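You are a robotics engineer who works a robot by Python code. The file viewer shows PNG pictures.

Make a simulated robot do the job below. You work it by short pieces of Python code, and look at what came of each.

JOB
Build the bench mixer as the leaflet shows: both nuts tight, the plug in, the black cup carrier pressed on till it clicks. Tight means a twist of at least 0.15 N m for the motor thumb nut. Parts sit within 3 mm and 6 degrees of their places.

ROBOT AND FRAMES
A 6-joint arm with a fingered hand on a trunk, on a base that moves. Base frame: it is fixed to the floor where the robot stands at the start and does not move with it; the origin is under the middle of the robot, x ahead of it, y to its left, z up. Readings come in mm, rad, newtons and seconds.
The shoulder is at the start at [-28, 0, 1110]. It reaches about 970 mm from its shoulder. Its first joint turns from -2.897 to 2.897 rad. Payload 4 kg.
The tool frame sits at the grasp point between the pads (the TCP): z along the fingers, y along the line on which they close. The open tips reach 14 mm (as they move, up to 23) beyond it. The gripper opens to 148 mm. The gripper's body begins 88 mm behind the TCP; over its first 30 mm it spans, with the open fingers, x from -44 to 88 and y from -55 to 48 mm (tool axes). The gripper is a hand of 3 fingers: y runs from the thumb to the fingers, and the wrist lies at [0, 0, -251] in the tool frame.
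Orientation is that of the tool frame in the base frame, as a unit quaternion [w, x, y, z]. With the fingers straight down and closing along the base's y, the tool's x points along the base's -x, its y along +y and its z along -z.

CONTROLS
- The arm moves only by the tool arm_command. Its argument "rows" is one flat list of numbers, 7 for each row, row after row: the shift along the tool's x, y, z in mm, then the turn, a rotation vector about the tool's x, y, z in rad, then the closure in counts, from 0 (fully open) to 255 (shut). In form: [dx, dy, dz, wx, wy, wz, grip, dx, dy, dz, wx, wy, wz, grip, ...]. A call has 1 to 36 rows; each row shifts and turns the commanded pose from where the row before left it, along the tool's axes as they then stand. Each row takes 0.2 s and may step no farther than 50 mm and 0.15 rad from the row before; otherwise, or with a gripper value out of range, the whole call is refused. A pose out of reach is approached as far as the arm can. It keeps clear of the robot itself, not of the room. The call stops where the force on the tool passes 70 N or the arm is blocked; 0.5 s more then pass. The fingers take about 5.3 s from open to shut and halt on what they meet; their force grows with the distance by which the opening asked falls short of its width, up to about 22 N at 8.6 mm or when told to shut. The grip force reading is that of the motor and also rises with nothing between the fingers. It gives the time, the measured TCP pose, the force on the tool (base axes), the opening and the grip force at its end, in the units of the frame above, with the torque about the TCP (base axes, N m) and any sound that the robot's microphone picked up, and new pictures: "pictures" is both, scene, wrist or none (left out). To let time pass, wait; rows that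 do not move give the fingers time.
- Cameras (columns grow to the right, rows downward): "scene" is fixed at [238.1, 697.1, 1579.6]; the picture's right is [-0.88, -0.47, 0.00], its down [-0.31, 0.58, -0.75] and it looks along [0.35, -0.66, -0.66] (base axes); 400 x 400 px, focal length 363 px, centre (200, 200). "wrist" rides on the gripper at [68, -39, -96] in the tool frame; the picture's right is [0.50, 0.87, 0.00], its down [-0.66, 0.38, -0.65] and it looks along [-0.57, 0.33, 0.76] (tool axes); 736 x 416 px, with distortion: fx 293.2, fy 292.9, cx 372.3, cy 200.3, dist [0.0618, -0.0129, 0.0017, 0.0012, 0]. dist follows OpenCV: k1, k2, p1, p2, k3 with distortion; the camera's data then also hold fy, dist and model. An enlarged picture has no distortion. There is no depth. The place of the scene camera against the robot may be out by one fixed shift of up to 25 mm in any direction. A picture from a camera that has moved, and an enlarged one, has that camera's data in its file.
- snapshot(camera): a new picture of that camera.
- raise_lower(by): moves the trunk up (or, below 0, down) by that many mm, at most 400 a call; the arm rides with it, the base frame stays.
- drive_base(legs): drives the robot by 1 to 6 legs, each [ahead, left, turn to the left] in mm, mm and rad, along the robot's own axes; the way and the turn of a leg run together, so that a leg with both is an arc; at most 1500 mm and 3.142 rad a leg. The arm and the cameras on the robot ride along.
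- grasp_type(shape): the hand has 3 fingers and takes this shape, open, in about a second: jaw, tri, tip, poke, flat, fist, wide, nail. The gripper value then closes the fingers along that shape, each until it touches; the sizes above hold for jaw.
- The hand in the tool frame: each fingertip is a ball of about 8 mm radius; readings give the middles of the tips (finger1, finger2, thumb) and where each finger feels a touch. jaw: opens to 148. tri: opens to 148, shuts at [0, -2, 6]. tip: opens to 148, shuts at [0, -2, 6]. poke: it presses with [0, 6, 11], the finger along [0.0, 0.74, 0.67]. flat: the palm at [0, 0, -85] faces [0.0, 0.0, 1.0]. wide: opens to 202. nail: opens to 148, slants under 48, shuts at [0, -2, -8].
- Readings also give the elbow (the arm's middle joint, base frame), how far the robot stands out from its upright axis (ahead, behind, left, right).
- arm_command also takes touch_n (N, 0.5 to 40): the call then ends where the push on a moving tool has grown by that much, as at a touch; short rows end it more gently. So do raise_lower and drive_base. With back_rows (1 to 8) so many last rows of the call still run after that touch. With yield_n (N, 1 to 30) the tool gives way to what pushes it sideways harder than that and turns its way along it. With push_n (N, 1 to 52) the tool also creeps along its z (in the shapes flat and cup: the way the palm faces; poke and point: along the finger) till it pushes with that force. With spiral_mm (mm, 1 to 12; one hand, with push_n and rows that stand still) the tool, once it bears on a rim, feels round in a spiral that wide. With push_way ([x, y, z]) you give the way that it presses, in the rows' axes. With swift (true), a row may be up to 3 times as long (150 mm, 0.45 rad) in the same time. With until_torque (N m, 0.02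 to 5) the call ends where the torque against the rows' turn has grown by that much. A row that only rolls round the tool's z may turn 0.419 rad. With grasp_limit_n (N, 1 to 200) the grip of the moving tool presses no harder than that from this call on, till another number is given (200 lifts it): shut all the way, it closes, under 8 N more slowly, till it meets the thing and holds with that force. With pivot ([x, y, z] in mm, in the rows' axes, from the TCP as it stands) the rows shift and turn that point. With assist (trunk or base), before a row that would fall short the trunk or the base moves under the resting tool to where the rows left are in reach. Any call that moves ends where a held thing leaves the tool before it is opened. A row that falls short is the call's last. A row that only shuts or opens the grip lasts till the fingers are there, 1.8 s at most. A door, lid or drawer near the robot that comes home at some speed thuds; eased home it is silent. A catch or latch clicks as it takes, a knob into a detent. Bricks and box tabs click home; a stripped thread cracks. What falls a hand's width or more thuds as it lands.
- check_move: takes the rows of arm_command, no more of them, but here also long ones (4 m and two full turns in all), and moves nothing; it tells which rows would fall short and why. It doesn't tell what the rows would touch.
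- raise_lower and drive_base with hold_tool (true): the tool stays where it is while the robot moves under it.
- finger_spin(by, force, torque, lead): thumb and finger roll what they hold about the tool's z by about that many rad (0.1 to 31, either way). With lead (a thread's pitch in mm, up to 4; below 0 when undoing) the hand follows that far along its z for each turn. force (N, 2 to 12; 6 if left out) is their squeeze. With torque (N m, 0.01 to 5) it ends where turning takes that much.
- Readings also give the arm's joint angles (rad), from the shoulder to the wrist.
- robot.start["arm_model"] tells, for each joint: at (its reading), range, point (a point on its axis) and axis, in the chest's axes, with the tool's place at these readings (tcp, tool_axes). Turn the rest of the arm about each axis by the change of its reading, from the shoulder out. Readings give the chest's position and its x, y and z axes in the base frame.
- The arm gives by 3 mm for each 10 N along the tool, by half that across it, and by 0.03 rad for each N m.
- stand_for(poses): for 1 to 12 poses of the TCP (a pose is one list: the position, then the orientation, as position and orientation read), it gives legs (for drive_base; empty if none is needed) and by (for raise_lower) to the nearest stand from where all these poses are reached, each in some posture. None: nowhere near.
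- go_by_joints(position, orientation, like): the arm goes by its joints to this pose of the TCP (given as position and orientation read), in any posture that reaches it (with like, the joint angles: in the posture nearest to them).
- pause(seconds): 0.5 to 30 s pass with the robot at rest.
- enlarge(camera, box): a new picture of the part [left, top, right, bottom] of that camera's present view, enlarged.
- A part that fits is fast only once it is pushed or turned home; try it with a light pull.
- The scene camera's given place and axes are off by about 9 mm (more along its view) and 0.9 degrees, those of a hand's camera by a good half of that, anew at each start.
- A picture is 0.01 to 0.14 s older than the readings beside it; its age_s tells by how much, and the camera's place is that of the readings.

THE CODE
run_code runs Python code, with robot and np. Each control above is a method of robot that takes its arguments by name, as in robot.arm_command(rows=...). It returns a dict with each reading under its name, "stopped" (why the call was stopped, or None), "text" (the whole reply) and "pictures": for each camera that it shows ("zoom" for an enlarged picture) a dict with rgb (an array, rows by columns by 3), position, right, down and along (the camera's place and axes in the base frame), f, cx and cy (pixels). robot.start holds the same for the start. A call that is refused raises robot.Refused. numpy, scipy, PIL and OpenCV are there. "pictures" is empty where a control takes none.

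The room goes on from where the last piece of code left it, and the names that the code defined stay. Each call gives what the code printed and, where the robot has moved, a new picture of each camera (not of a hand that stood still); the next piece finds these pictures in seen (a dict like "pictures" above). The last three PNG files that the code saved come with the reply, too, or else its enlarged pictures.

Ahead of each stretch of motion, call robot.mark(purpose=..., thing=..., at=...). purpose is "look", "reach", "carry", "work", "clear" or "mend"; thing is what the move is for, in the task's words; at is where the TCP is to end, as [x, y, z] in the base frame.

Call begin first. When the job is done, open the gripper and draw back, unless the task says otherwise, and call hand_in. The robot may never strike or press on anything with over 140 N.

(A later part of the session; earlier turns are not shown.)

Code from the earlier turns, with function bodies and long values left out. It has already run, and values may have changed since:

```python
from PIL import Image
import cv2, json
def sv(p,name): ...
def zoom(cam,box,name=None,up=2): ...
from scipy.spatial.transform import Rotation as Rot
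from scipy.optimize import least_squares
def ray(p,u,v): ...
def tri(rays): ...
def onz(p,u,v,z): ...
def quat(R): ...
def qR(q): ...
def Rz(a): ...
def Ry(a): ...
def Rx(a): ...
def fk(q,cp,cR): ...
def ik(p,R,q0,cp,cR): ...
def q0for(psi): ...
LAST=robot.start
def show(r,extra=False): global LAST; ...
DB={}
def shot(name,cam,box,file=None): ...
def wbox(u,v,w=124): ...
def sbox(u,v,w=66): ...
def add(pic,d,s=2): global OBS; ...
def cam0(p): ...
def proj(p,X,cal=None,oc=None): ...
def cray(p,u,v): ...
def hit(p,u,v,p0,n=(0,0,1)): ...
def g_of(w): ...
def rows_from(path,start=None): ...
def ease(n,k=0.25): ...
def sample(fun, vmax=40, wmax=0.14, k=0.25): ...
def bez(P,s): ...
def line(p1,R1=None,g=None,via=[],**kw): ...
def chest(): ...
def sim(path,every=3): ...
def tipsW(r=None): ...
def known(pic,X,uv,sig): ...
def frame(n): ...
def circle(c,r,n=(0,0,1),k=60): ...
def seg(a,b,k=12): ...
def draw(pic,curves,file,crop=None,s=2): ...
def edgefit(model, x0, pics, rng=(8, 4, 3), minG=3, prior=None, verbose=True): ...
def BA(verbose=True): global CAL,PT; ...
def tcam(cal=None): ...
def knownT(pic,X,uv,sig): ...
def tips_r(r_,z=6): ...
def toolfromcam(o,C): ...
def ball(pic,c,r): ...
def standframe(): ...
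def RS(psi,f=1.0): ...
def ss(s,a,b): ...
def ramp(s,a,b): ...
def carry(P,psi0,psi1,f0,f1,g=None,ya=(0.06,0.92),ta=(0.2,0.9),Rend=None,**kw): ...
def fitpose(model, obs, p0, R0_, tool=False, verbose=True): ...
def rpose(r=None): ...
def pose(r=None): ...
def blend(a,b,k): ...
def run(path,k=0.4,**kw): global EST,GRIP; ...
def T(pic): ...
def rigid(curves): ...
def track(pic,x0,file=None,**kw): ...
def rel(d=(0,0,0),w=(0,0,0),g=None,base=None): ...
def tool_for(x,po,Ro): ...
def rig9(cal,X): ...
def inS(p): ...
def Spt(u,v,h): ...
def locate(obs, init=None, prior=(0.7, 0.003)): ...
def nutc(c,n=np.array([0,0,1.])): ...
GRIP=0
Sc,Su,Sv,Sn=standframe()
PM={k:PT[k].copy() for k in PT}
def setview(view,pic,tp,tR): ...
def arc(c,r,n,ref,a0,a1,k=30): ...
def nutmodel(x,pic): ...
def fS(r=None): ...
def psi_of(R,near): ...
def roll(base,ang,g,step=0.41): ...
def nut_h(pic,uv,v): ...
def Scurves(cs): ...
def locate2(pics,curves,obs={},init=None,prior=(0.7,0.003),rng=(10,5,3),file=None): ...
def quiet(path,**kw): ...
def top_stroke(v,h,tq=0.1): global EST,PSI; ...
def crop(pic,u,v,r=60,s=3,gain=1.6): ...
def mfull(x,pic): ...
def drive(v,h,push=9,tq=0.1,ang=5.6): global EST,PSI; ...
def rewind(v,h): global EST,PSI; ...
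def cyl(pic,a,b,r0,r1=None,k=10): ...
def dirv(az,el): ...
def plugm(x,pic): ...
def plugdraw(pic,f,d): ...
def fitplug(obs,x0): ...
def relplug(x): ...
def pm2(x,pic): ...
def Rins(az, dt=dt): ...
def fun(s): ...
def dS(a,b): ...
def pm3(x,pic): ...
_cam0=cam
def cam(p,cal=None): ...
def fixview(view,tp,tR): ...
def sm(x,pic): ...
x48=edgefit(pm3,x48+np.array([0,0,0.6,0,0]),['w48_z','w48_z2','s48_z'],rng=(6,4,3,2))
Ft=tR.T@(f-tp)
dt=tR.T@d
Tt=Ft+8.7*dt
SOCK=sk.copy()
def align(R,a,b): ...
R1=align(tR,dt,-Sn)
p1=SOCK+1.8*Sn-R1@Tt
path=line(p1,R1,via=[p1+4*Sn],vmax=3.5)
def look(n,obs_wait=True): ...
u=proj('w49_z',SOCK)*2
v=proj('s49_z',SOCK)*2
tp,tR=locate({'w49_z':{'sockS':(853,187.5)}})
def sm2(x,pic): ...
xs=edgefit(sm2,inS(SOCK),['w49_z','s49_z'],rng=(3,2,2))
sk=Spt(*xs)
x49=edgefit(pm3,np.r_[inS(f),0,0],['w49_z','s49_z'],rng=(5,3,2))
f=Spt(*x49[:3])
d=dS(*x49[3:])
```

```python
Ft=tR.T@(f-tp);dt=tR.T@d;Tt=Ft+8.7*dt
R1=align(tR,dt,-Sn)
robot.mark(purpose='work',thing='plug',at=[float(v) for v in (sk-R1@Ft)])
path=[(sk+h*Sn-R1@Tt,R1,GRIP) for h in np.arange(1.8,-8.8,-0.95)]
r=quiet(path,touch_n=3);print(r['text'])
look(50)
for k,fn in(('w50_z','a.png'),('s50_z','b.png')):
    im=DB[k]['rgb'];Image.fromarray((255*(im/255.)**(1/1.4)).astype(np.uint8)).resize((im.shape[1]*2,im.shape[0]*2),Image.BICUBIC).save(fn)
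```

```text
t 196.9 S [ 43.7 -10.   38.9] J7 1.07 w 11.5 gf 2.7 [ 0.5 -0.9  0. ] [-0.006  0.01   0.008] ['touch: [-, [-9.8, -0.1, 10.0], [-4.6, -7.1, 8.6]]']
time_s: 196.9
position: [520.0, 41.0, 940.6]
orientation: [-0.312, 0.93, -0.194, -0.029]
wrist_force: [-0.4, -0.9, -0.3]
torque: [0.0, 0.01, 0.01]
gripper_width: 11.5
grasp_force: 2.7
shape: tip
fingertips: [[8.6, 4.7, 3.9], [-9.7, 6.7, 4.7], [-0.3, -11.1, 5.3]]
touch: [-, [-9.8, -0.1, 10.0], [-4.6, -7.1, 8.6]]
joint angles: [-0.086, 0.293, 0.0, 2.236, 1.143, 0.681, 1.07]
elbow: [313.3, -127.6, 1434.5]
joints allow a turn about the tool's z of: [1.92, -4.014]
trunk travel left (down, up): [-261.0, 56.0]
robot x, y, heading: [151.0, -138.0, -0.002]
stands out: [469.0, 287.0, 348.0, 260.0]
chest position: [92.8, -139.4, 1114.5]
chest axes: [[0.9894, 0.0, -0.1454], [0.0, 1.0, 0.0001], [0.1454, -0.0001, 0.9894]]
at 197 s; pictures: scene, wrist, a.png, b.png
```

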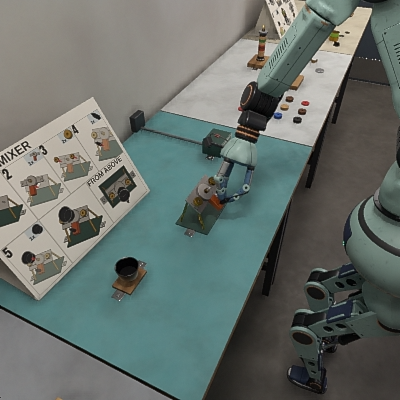

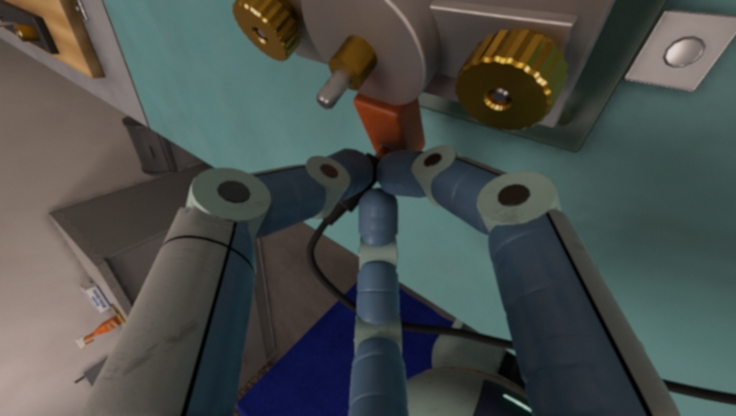

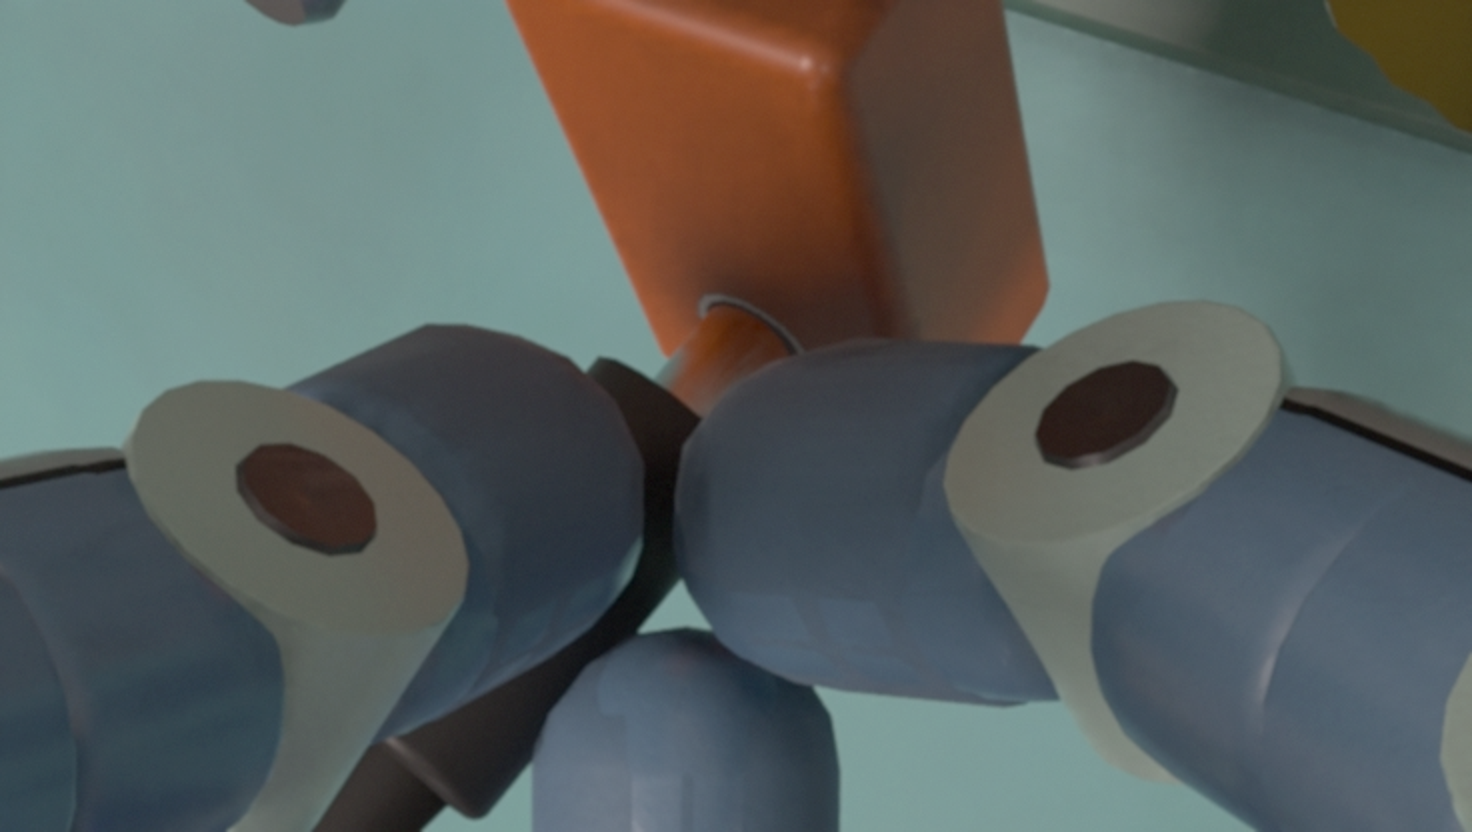

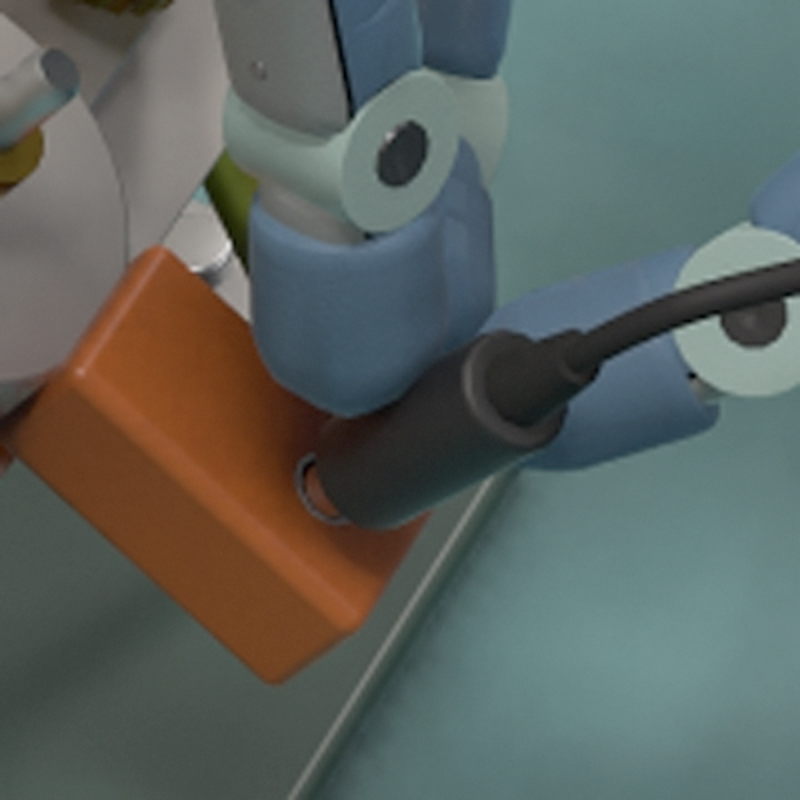

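```python
shot('w50_all','wrist',[150,0,720,322],'c.png')
shot('w50_z2','wrist',wbox(365,185,190))
EST=(path[-1][0],path[-1][1]);fixview('w50',*EST)
for k in['sockS','shaftS','studRtip','boltR','plateBR']: print(k,(proj('w50_all',PM[k])*2).round(0))
for k,fn in(('w50_z2','a.png'),):
    im=DB[k]['rgb'];Image.fromarray((255*(im/255.)**(1/1.4)).astype(np.uint8)).resize((im.shape[1]*2,im.shape[0]*2),Image.BICUBIC).save(fn)
shot('s50_z2','scene',sbox(223,200,30),'b.png');
```

```text
sockS [626. 384.]
shaftS [458. 255.]
studRtip [924. 239.]
boltR [1370.  141.]
plateBR [1060.  326.]
at 197 s; pictures: c.png, a.png, b.png
```

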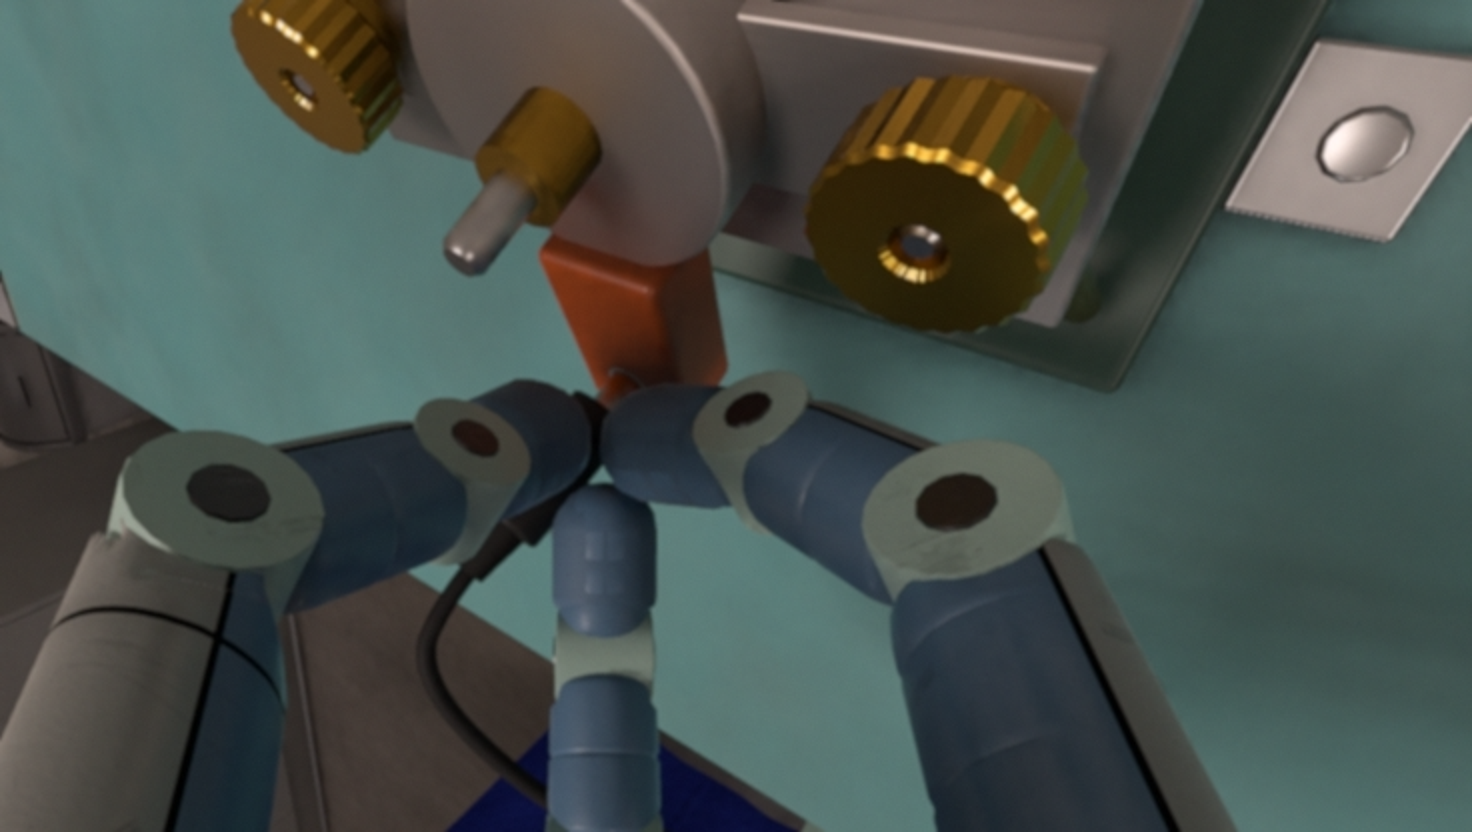

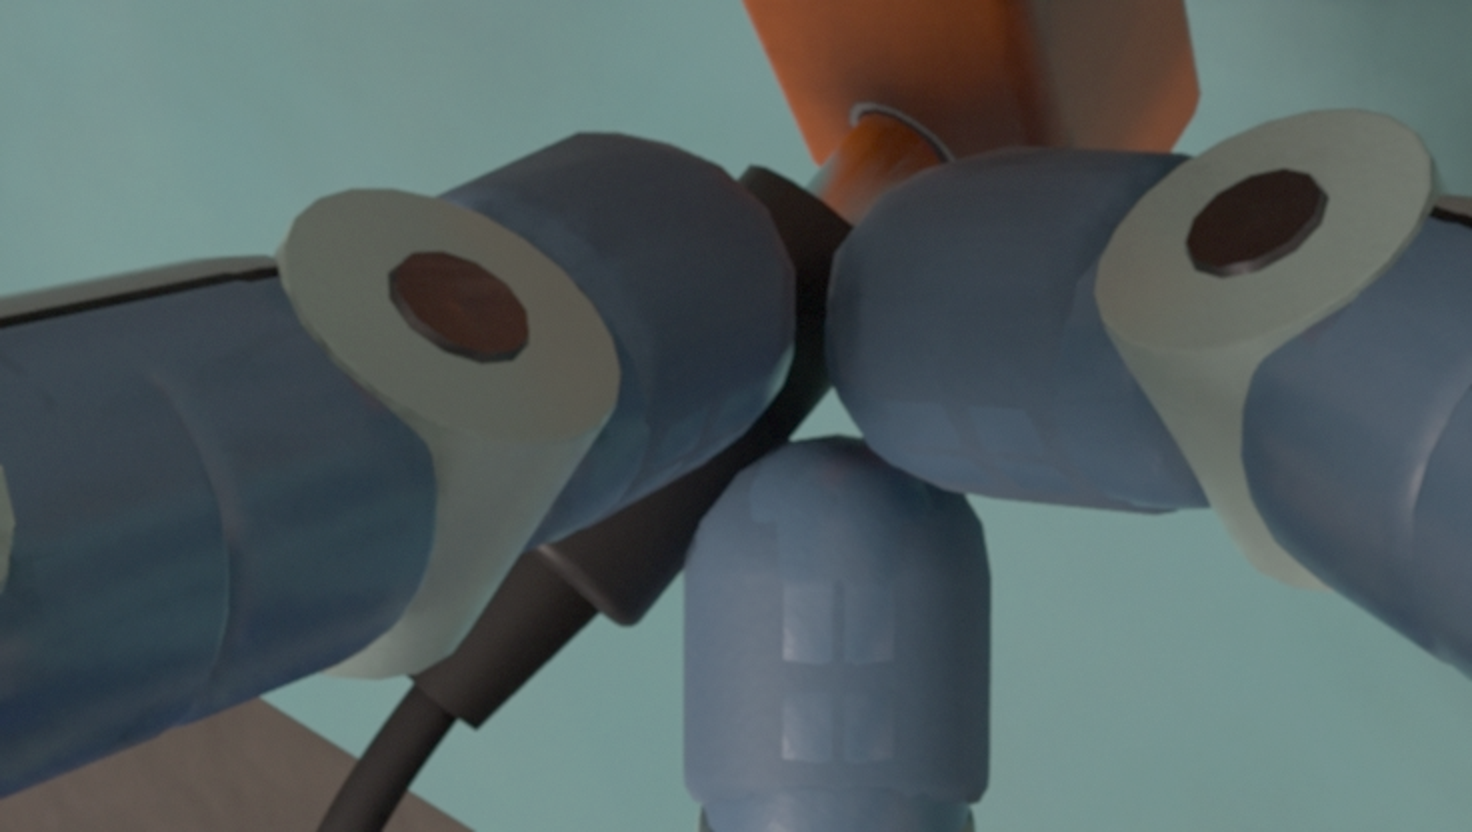

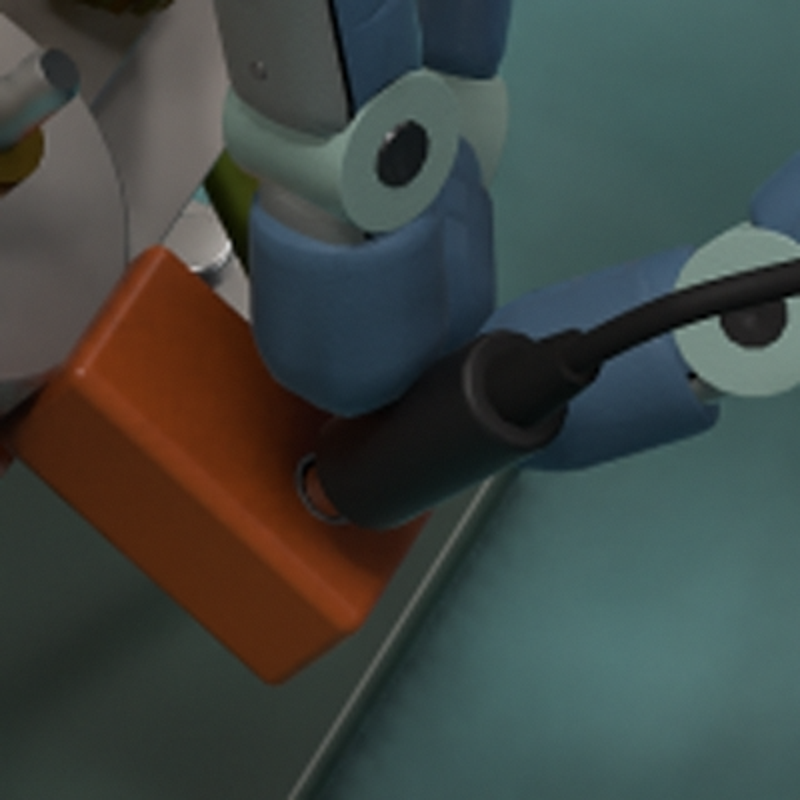

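```python
tp,tR=locate({'w50_all':{'shaftS':(463,258),'studRtip':(920,245),'boltR':(1366,143),'plateBR':(1056,327)}})
EST=(tp,tR);fixview('w50',tp,tR)
def pm4(x,pic):
    f=Spt(*x[:3]);d=dS(x[3],x[4]);ref=cam(DB[pic])[0]-f
    if DB[pic]['cam']=='scene':
        side=lambda c,m:proj(pic,c[0])[1]>proj(pic,m)[1]
        cs=[c for c in cyl(pic,f-1*d,f-18*d,6.03,k=20) if side(c,f-d)]
        cs+=[arc(f-0.3*d,5.9,d,ref,-60,60,24)]
        cs+=cyl(pic,f-32*d,f-35.5*d,3.3,2.85)
    else:
        cs=[arc(f-0.3*d,5.9,d,ref,-70,0,20)]
        cs+=[c for c in cyl(pic,f-22*d,f-25*d,6.03,k=8)+cyl(pic,f-9*d,f-12*d,6.03,k=8) if proj(pic,c[0])[1]>proj(pic,c[0]-((c[0]-f)-((c[0]-f)@d)*d))[1]]
        cs+=cyl(pic,f-29*d,f-35.5*d,3.7,2.85)
    return cs
def fitS(obs,x0):
    S_={'tip':8.7,'F':0,'R':-26.2,'S':-36.5}
    def f(x):
        d=dS(x[3],x[4]);res=[]
        for pic,dd in obs.items():
            for k,uv in dd.items(): res+=list(proj(pic,Spt(*x[:3])+S_[k]*d)-np.array(uv)/2)
        return np.array(res)
    s=least_squares(f,x0,x_scale='jac');print(s.fun.round(1));return s.x
x0=fitS({'w50_z2':{'S':(444,702),'F':(822,224)},'s50_z':{'F':(366,472),'R':(516,389),'S':(574,355)}},[50,2,23,0,0])
print(x0)
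x50=edgefit(pm4,x0,['w50_z2','s50_z'],rng=(5,3,2))
f=Spt(*x50[:3]);d=dS(*x50[3:])
print('tip',inS(f+8.7*d),'sock',inS(sk),'angle',np.degrees(np.arccos(-d@Sn)))
print('in tool',tR.T@(f-tp),tR.T@d)
for t in LAST['fingertips']+[t for t in LAST['touch'] if t is not None and not isinstance(t,str)]:
    q=tp+tR@np.array(t)-f;lat=np.cross(d,-tR[:,2]);lat/=np.linalg.norm(lat);print(inS(q+f).round(1),round(q@d,1),round(q@lat,1),round(q@np.cross(lat,d),1))
draw('w50_z2',plugdraw('w50_z2',f,d)+[circle(sk,3.3,Sn)]+[(c,(255,0,0)) for c in pm4(x50,'w50_z2')],'a.png')
draw('s50_z',plugdraw('s50_z',f,d)+[circle(sk,3.3,Sn)]+[(c,(255,0,0)) for c in pm4(x50,'s50_z')],'b.png')
```

```text
loc [ 0.61 -0.32  1.11] [0.9 1.2 0. ] [-0.6  0.1  0.6 -0.9 -0.6  0.3  0.4  0.2  0.9 -0.5  1.6  0.3  0.4  0. ]
[-0.6 -0.3  0.7  0.5 -1.6  0.7 -0.3 -0.2  1.6 -0.4]
[50.607  2.917 23.392 -0.059 -0.125]
fit [50.617  2.486 23.445 -0.066 -0.143] n 106 med 0.28 inl 0.9
tip [50.052  1.253 14.851] sock [50.269  0.993 16.866] angle 8.967897167814074
in tool [ 1.466 -0.12  21.228] [0.761 0.283 0.583]
[ 42.3 -13.8  29.7] -3.3 2.0 19.0
[55.6 -8.  41. ] -16.2 10.3 8.7
[38.1  1.6 38.3] -13.7 -9.7 9.7
[53.3  0.  38.9] -15.1 3.9 3.0
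[44.8  2.3 38. ] -14.0 -4.4 5.5
at 197 s; pictures: a.png, b.png
```

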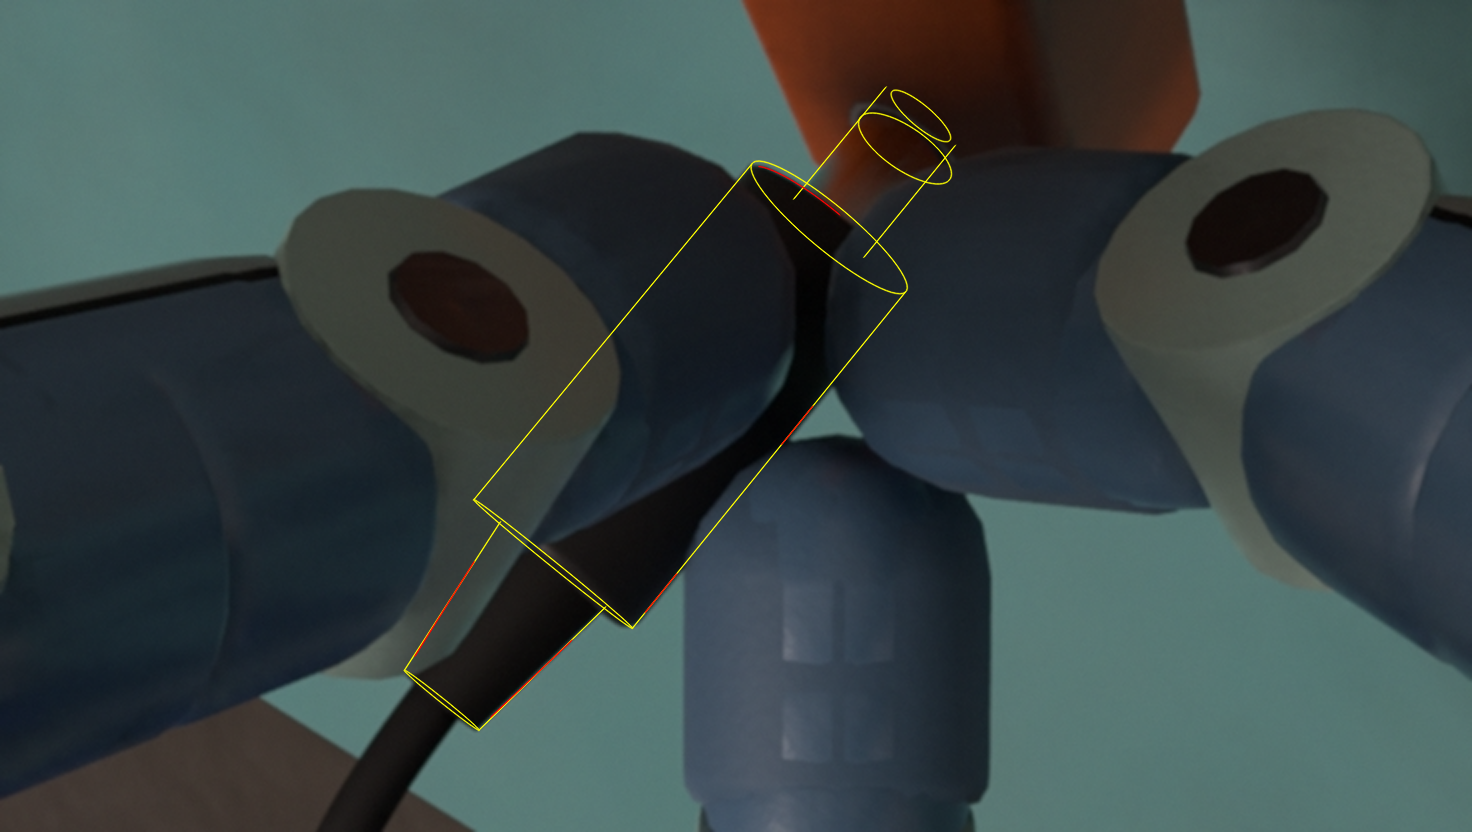

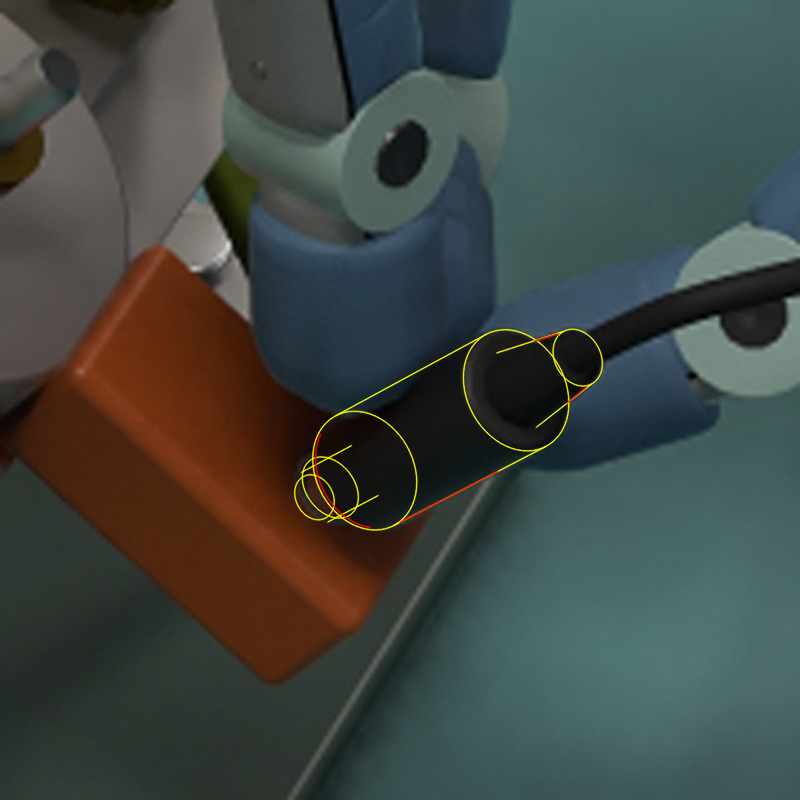

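```python
s=robot.snapshot(camera='wrist');print(s['text'][:400]);print([k for k in s.keys()])
r=robot.pause(seconds=2);print(r['text']);print(fS(r))
```

```text
taken
['stopped', 'text', 'taken', 'pictures']
time_s: 198.9
position: [520.0, 41.0, 940.6]
orientation: [-0.312, 0.93, -0.194, -0.029]
wrist_force: [-1.0, -0.8, 0.1]
mean force: [-0.68, -0.2, 0.49]
torque: [-0.03, 0.01, 0.01]
gripper_width: 9.9
grasp_force: 3.1
shape: tip
fingertips: [[7.5, 4.3, 3.9], [-9.7, 6.7, 4.7], [0.4, -10.3, 5.0]]
touch: [-, [-10.2, 0.6, 11.9], [-4.2, -6.6, 9.1]]
joint angles: [-0.086, 0.293, 0.0, 2.236, 1.143, 0.681, 1.07]
elbow: [313.3, -127.6, 1434.5]
trunk travel left (down, up): [-261.0, 56.0]
robot x, y, heading: [151.0, -138.0, -0.002]
stands out: [469.0, 287.0, 348.0, 260.0]
chest position: [92.8, -139.4, 1114.5]
chest axes: [[0.9894, 0.0, -0.1454], [0.0, 1.0, 0.0], [0.1454, 0.0, 0.9894]]
(array([ 0.3, -0.2,  0.8]), array([0.018, 0.011, 0.025]))
at 199 s; pictures: scene, wrist
```

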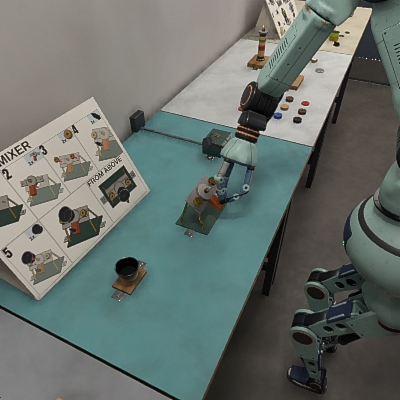

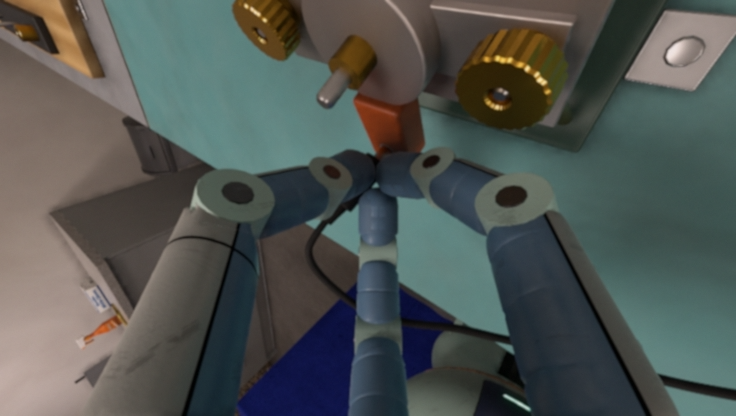

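```python
LAST=r
shot('w51_z2','wrist',wbox(365,185,190));shot('s51_z','scene',sbox(223,200,30));fixview('w51',tp,tR)
x51=edgefit(pm4,x50,['w51_z2','s51_z'],rng=(10,5,3,2))
f=Spt(*x51[:3]);d=dS(*x51[3:])
def rep():
    print('tip',inS(f+8.7*d),'sock',inS(sk),'angle',np.degrees(np.arccos(-d@Sn)))
    print('in tool',tR.T@(f-tp),tR.T@d)
    for t in LAST['fingertips']+[t for t in LAST['touch'] if t is not None and not isinstance(t,str)]:
        q=tp+tR@np.array(t)-f;lat=np.cross(d,-tR[:,2]);lat/=np.linalg.norm(lat);print(inS(q+f).round(1),round(q@d,1),round(q@lat,1),round(q@np.cross(lat,d),1))
rep()
draw('w51_z2',plugdraw('w51_z2',f,d)+[circle(sk,3.3,Sn)],'a.png')
im=DB['s51_z']['rgb'];Image.fromarray((255*(im/255.)**(1/1.4)).astype(np.uint8)).resize((800,800),Image.BICUBIC).save('b.png')
shot('s51_all','scene',sbox(235,190,120),'c.png');
```

```text
fit [50.647  2.482 23.437 -0.075 -0.164] n 110 med 0.32 inl 0.89
tip [50.009  1.078 14.875] sock [50.269  0.993 16.866] angle 10.209895413182098
in tool [ 1.454 -0.096 21.243] [0.772 0.291 0.566]
[ 42.8 -13.1  30.5] -3.9 2.0 18.4
[55.6 -8.  41. ] -16.0 10.3 9.1
[38.1  0.6 37.9] -13.0 -9.2 10.8
[54.8  0.8 37.7] -14.1 4.8 1.7
[45.1  2.1 37.3] -13.1 -4.1 5.7
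at 199 s; pictures: a.png, b.png, c.png
```

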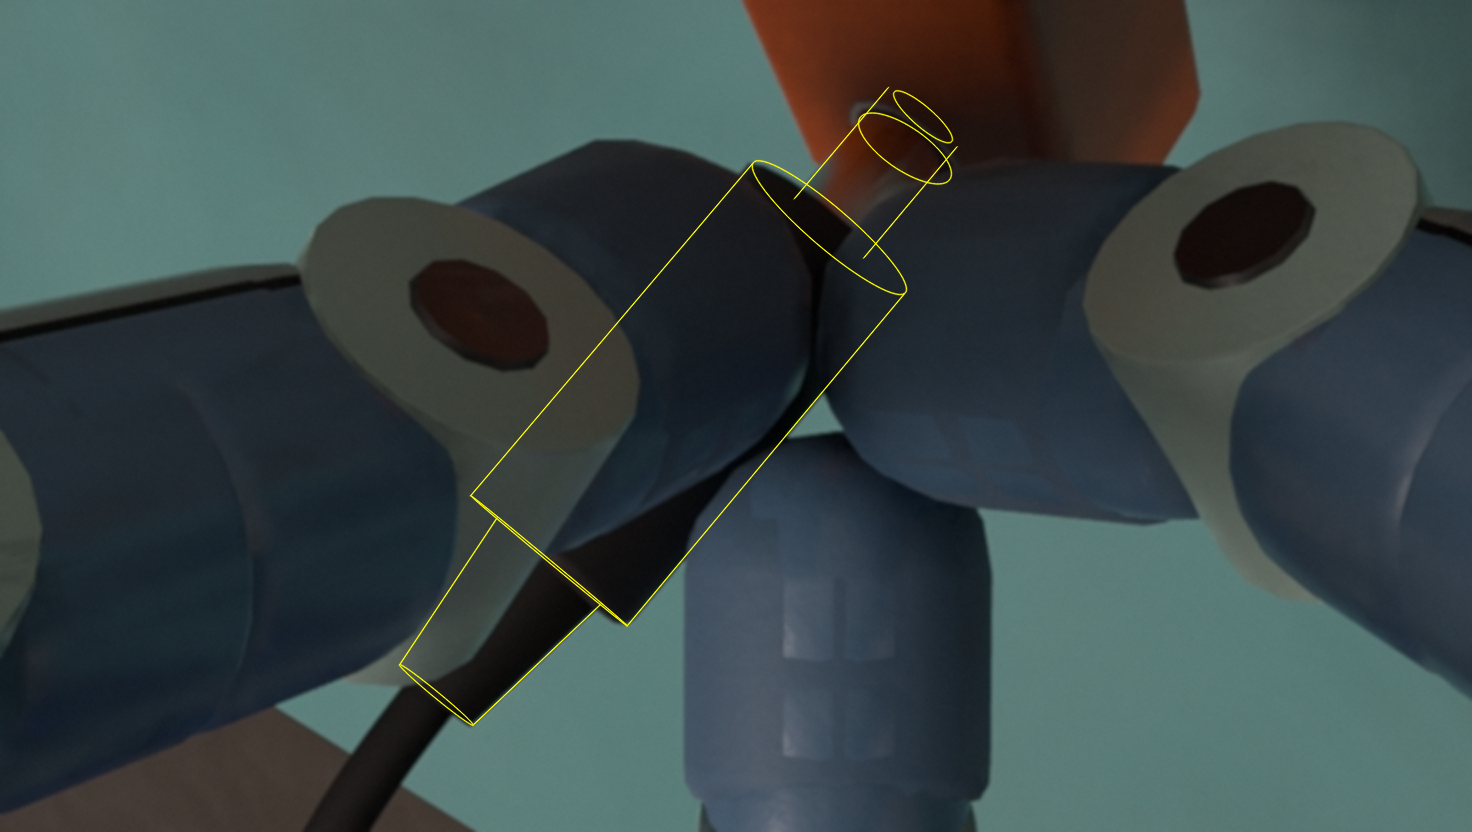

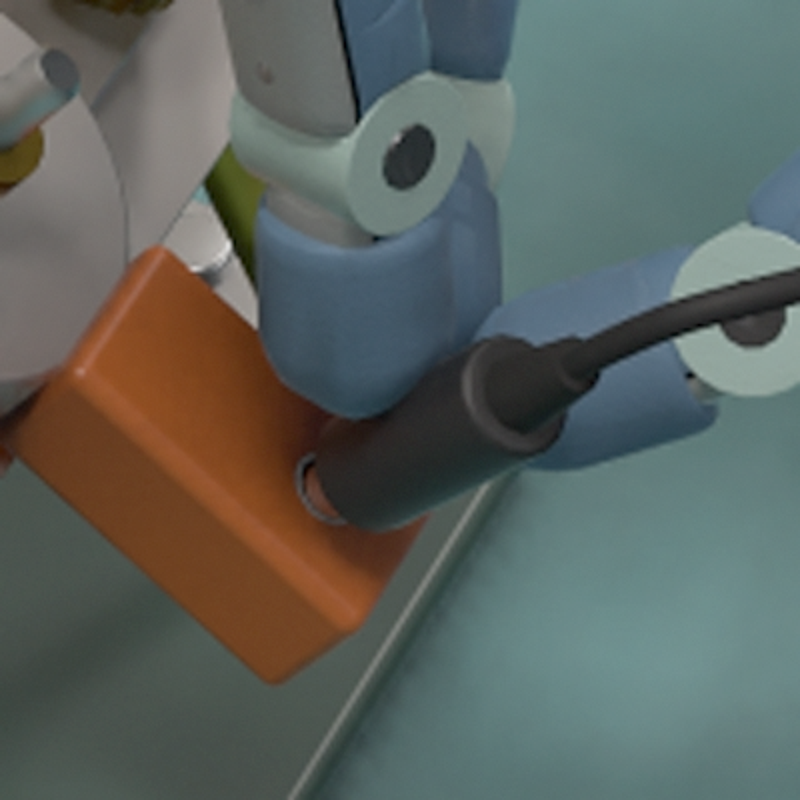

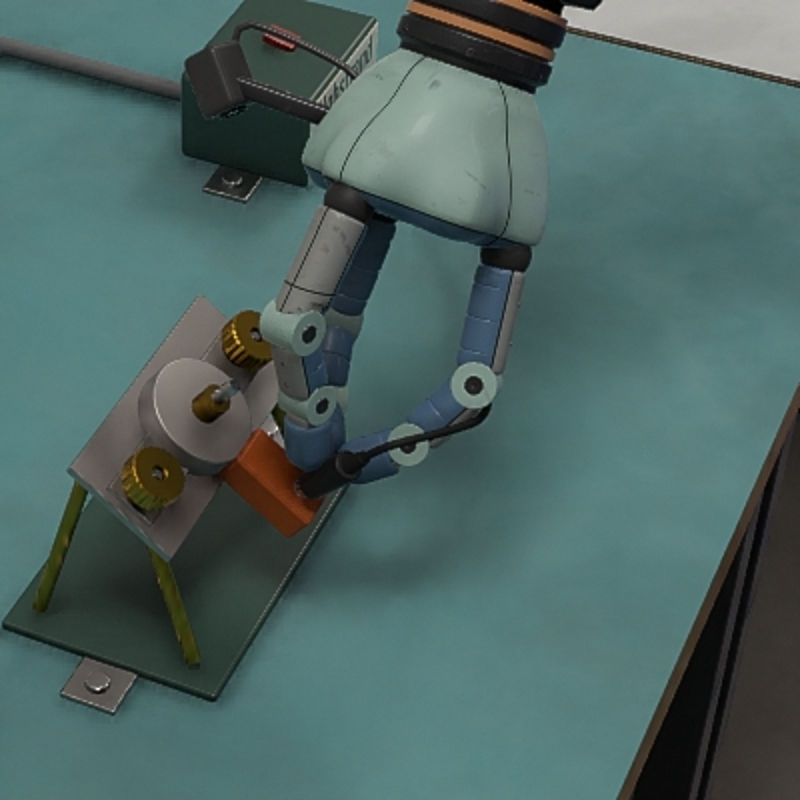

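```python
def tile(keys,file,w=490,gain=1.4):
    ims=[]
    for k in keys:
        im=DB[k]['rgb'];im=(255*(im/255.)**(1/gain)).astype(np.uint8);im=cv2.resize(im,(w,int(w*im.shape[0]/im.shape[1])),interpolation=cv2.INTER_AREA).copy();cv2.putText(im,k,(5,18),0,0.6,(255,255,0),1);ims.append(im)
    while len(ims)%3: ims.append(np.zeros_like(ims[0]))
    Image.fromarray(np.vstack([np.hstack(ims[i:i+3]) for i in range(0,len(ims),3)])).save(file)
tile(['w42_plug','w43_plug','w44_plug','w44_z','w45_z','w46_z','w47_z','w47_z2','w48_z2'],'a.png')
tile(['s41_plug','s43_plug','s44_plug','s45_plug','s46_plug','s47_plug'],'b.png',w=440)
tile(['w22_nut','w23_nut','w24a_nut','w24_nut','w25_nut','w29a_nut','w29b_nut','w29_nut','w39b_nut','w39_nut','w40b_nut','w40_nut'],'c.png')
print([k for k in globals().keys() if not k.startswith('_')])
```

```text
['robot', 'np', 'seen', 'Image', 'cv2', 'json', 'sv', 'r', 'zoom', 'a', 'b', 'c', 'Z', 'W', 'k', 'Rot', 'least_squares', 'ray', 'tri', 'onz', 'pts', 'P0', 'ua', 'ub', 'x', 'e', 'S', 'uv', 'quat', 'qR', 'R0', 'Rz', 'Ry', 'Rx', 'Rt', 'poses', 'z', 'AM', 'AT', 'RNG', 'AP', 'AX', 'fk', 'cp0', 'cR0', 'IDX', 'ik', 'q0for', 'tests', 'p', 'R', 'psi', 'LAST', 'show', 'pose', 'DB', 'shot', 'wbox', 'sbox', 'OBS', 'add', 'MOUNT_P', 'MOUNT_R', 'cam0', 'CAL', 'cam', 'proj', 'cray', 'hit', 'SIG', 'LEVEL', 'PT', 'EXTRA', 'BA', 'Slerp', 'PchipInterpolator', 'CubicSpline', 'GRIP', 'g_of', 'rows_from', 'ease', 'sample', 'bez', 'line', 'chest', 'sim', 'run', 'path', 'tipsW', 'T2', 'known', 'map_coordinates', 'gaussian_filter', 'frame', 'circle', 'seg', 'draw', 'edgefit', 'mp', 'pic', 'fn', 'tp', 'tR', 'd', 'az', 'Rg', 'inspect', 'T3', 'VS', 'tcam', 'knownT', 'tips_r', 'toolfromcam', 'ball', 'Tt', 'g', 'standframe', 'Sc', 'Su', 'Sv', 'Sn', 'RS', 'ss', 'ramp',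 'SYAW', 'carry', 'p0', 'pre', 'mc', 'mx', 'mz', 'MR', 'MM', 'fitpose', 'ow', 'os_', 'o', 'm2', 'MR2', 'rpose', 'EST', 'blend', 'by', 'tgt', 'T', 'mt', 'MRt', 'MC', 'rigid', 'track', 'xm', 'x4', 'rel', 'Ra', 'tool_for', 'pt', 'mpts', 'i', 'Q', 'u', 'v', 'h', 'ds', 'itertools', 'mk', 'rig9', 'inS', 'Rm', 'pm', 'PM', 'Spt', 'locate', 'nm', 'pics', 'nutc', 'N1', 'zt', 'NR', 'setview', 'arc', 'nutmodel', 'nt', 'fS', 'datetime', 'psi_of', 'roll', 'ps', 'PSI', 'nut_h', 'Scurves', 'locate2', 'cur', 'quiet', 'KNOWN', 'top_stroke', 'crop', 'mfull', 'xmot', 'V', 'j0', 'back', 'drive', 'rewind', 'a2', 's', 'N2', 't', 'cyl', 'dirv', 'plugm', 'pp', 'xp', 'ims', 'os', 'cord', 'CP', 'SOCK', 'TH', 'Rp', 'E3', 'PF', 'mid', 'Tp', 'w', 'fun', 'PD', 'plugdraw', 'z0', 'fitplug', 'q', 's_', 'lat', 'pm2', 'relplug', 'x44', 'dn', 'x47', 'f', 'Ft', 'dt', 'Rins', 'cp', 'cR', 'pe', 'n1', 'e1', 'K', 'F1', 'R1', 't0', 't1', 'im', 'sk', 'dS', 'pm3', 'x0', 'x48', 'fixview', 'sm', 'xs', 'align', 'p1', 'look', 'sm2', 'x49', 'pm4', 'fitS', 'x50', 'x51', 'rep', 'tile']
at 199 s; pictures: a.png, b.png, c.png
```

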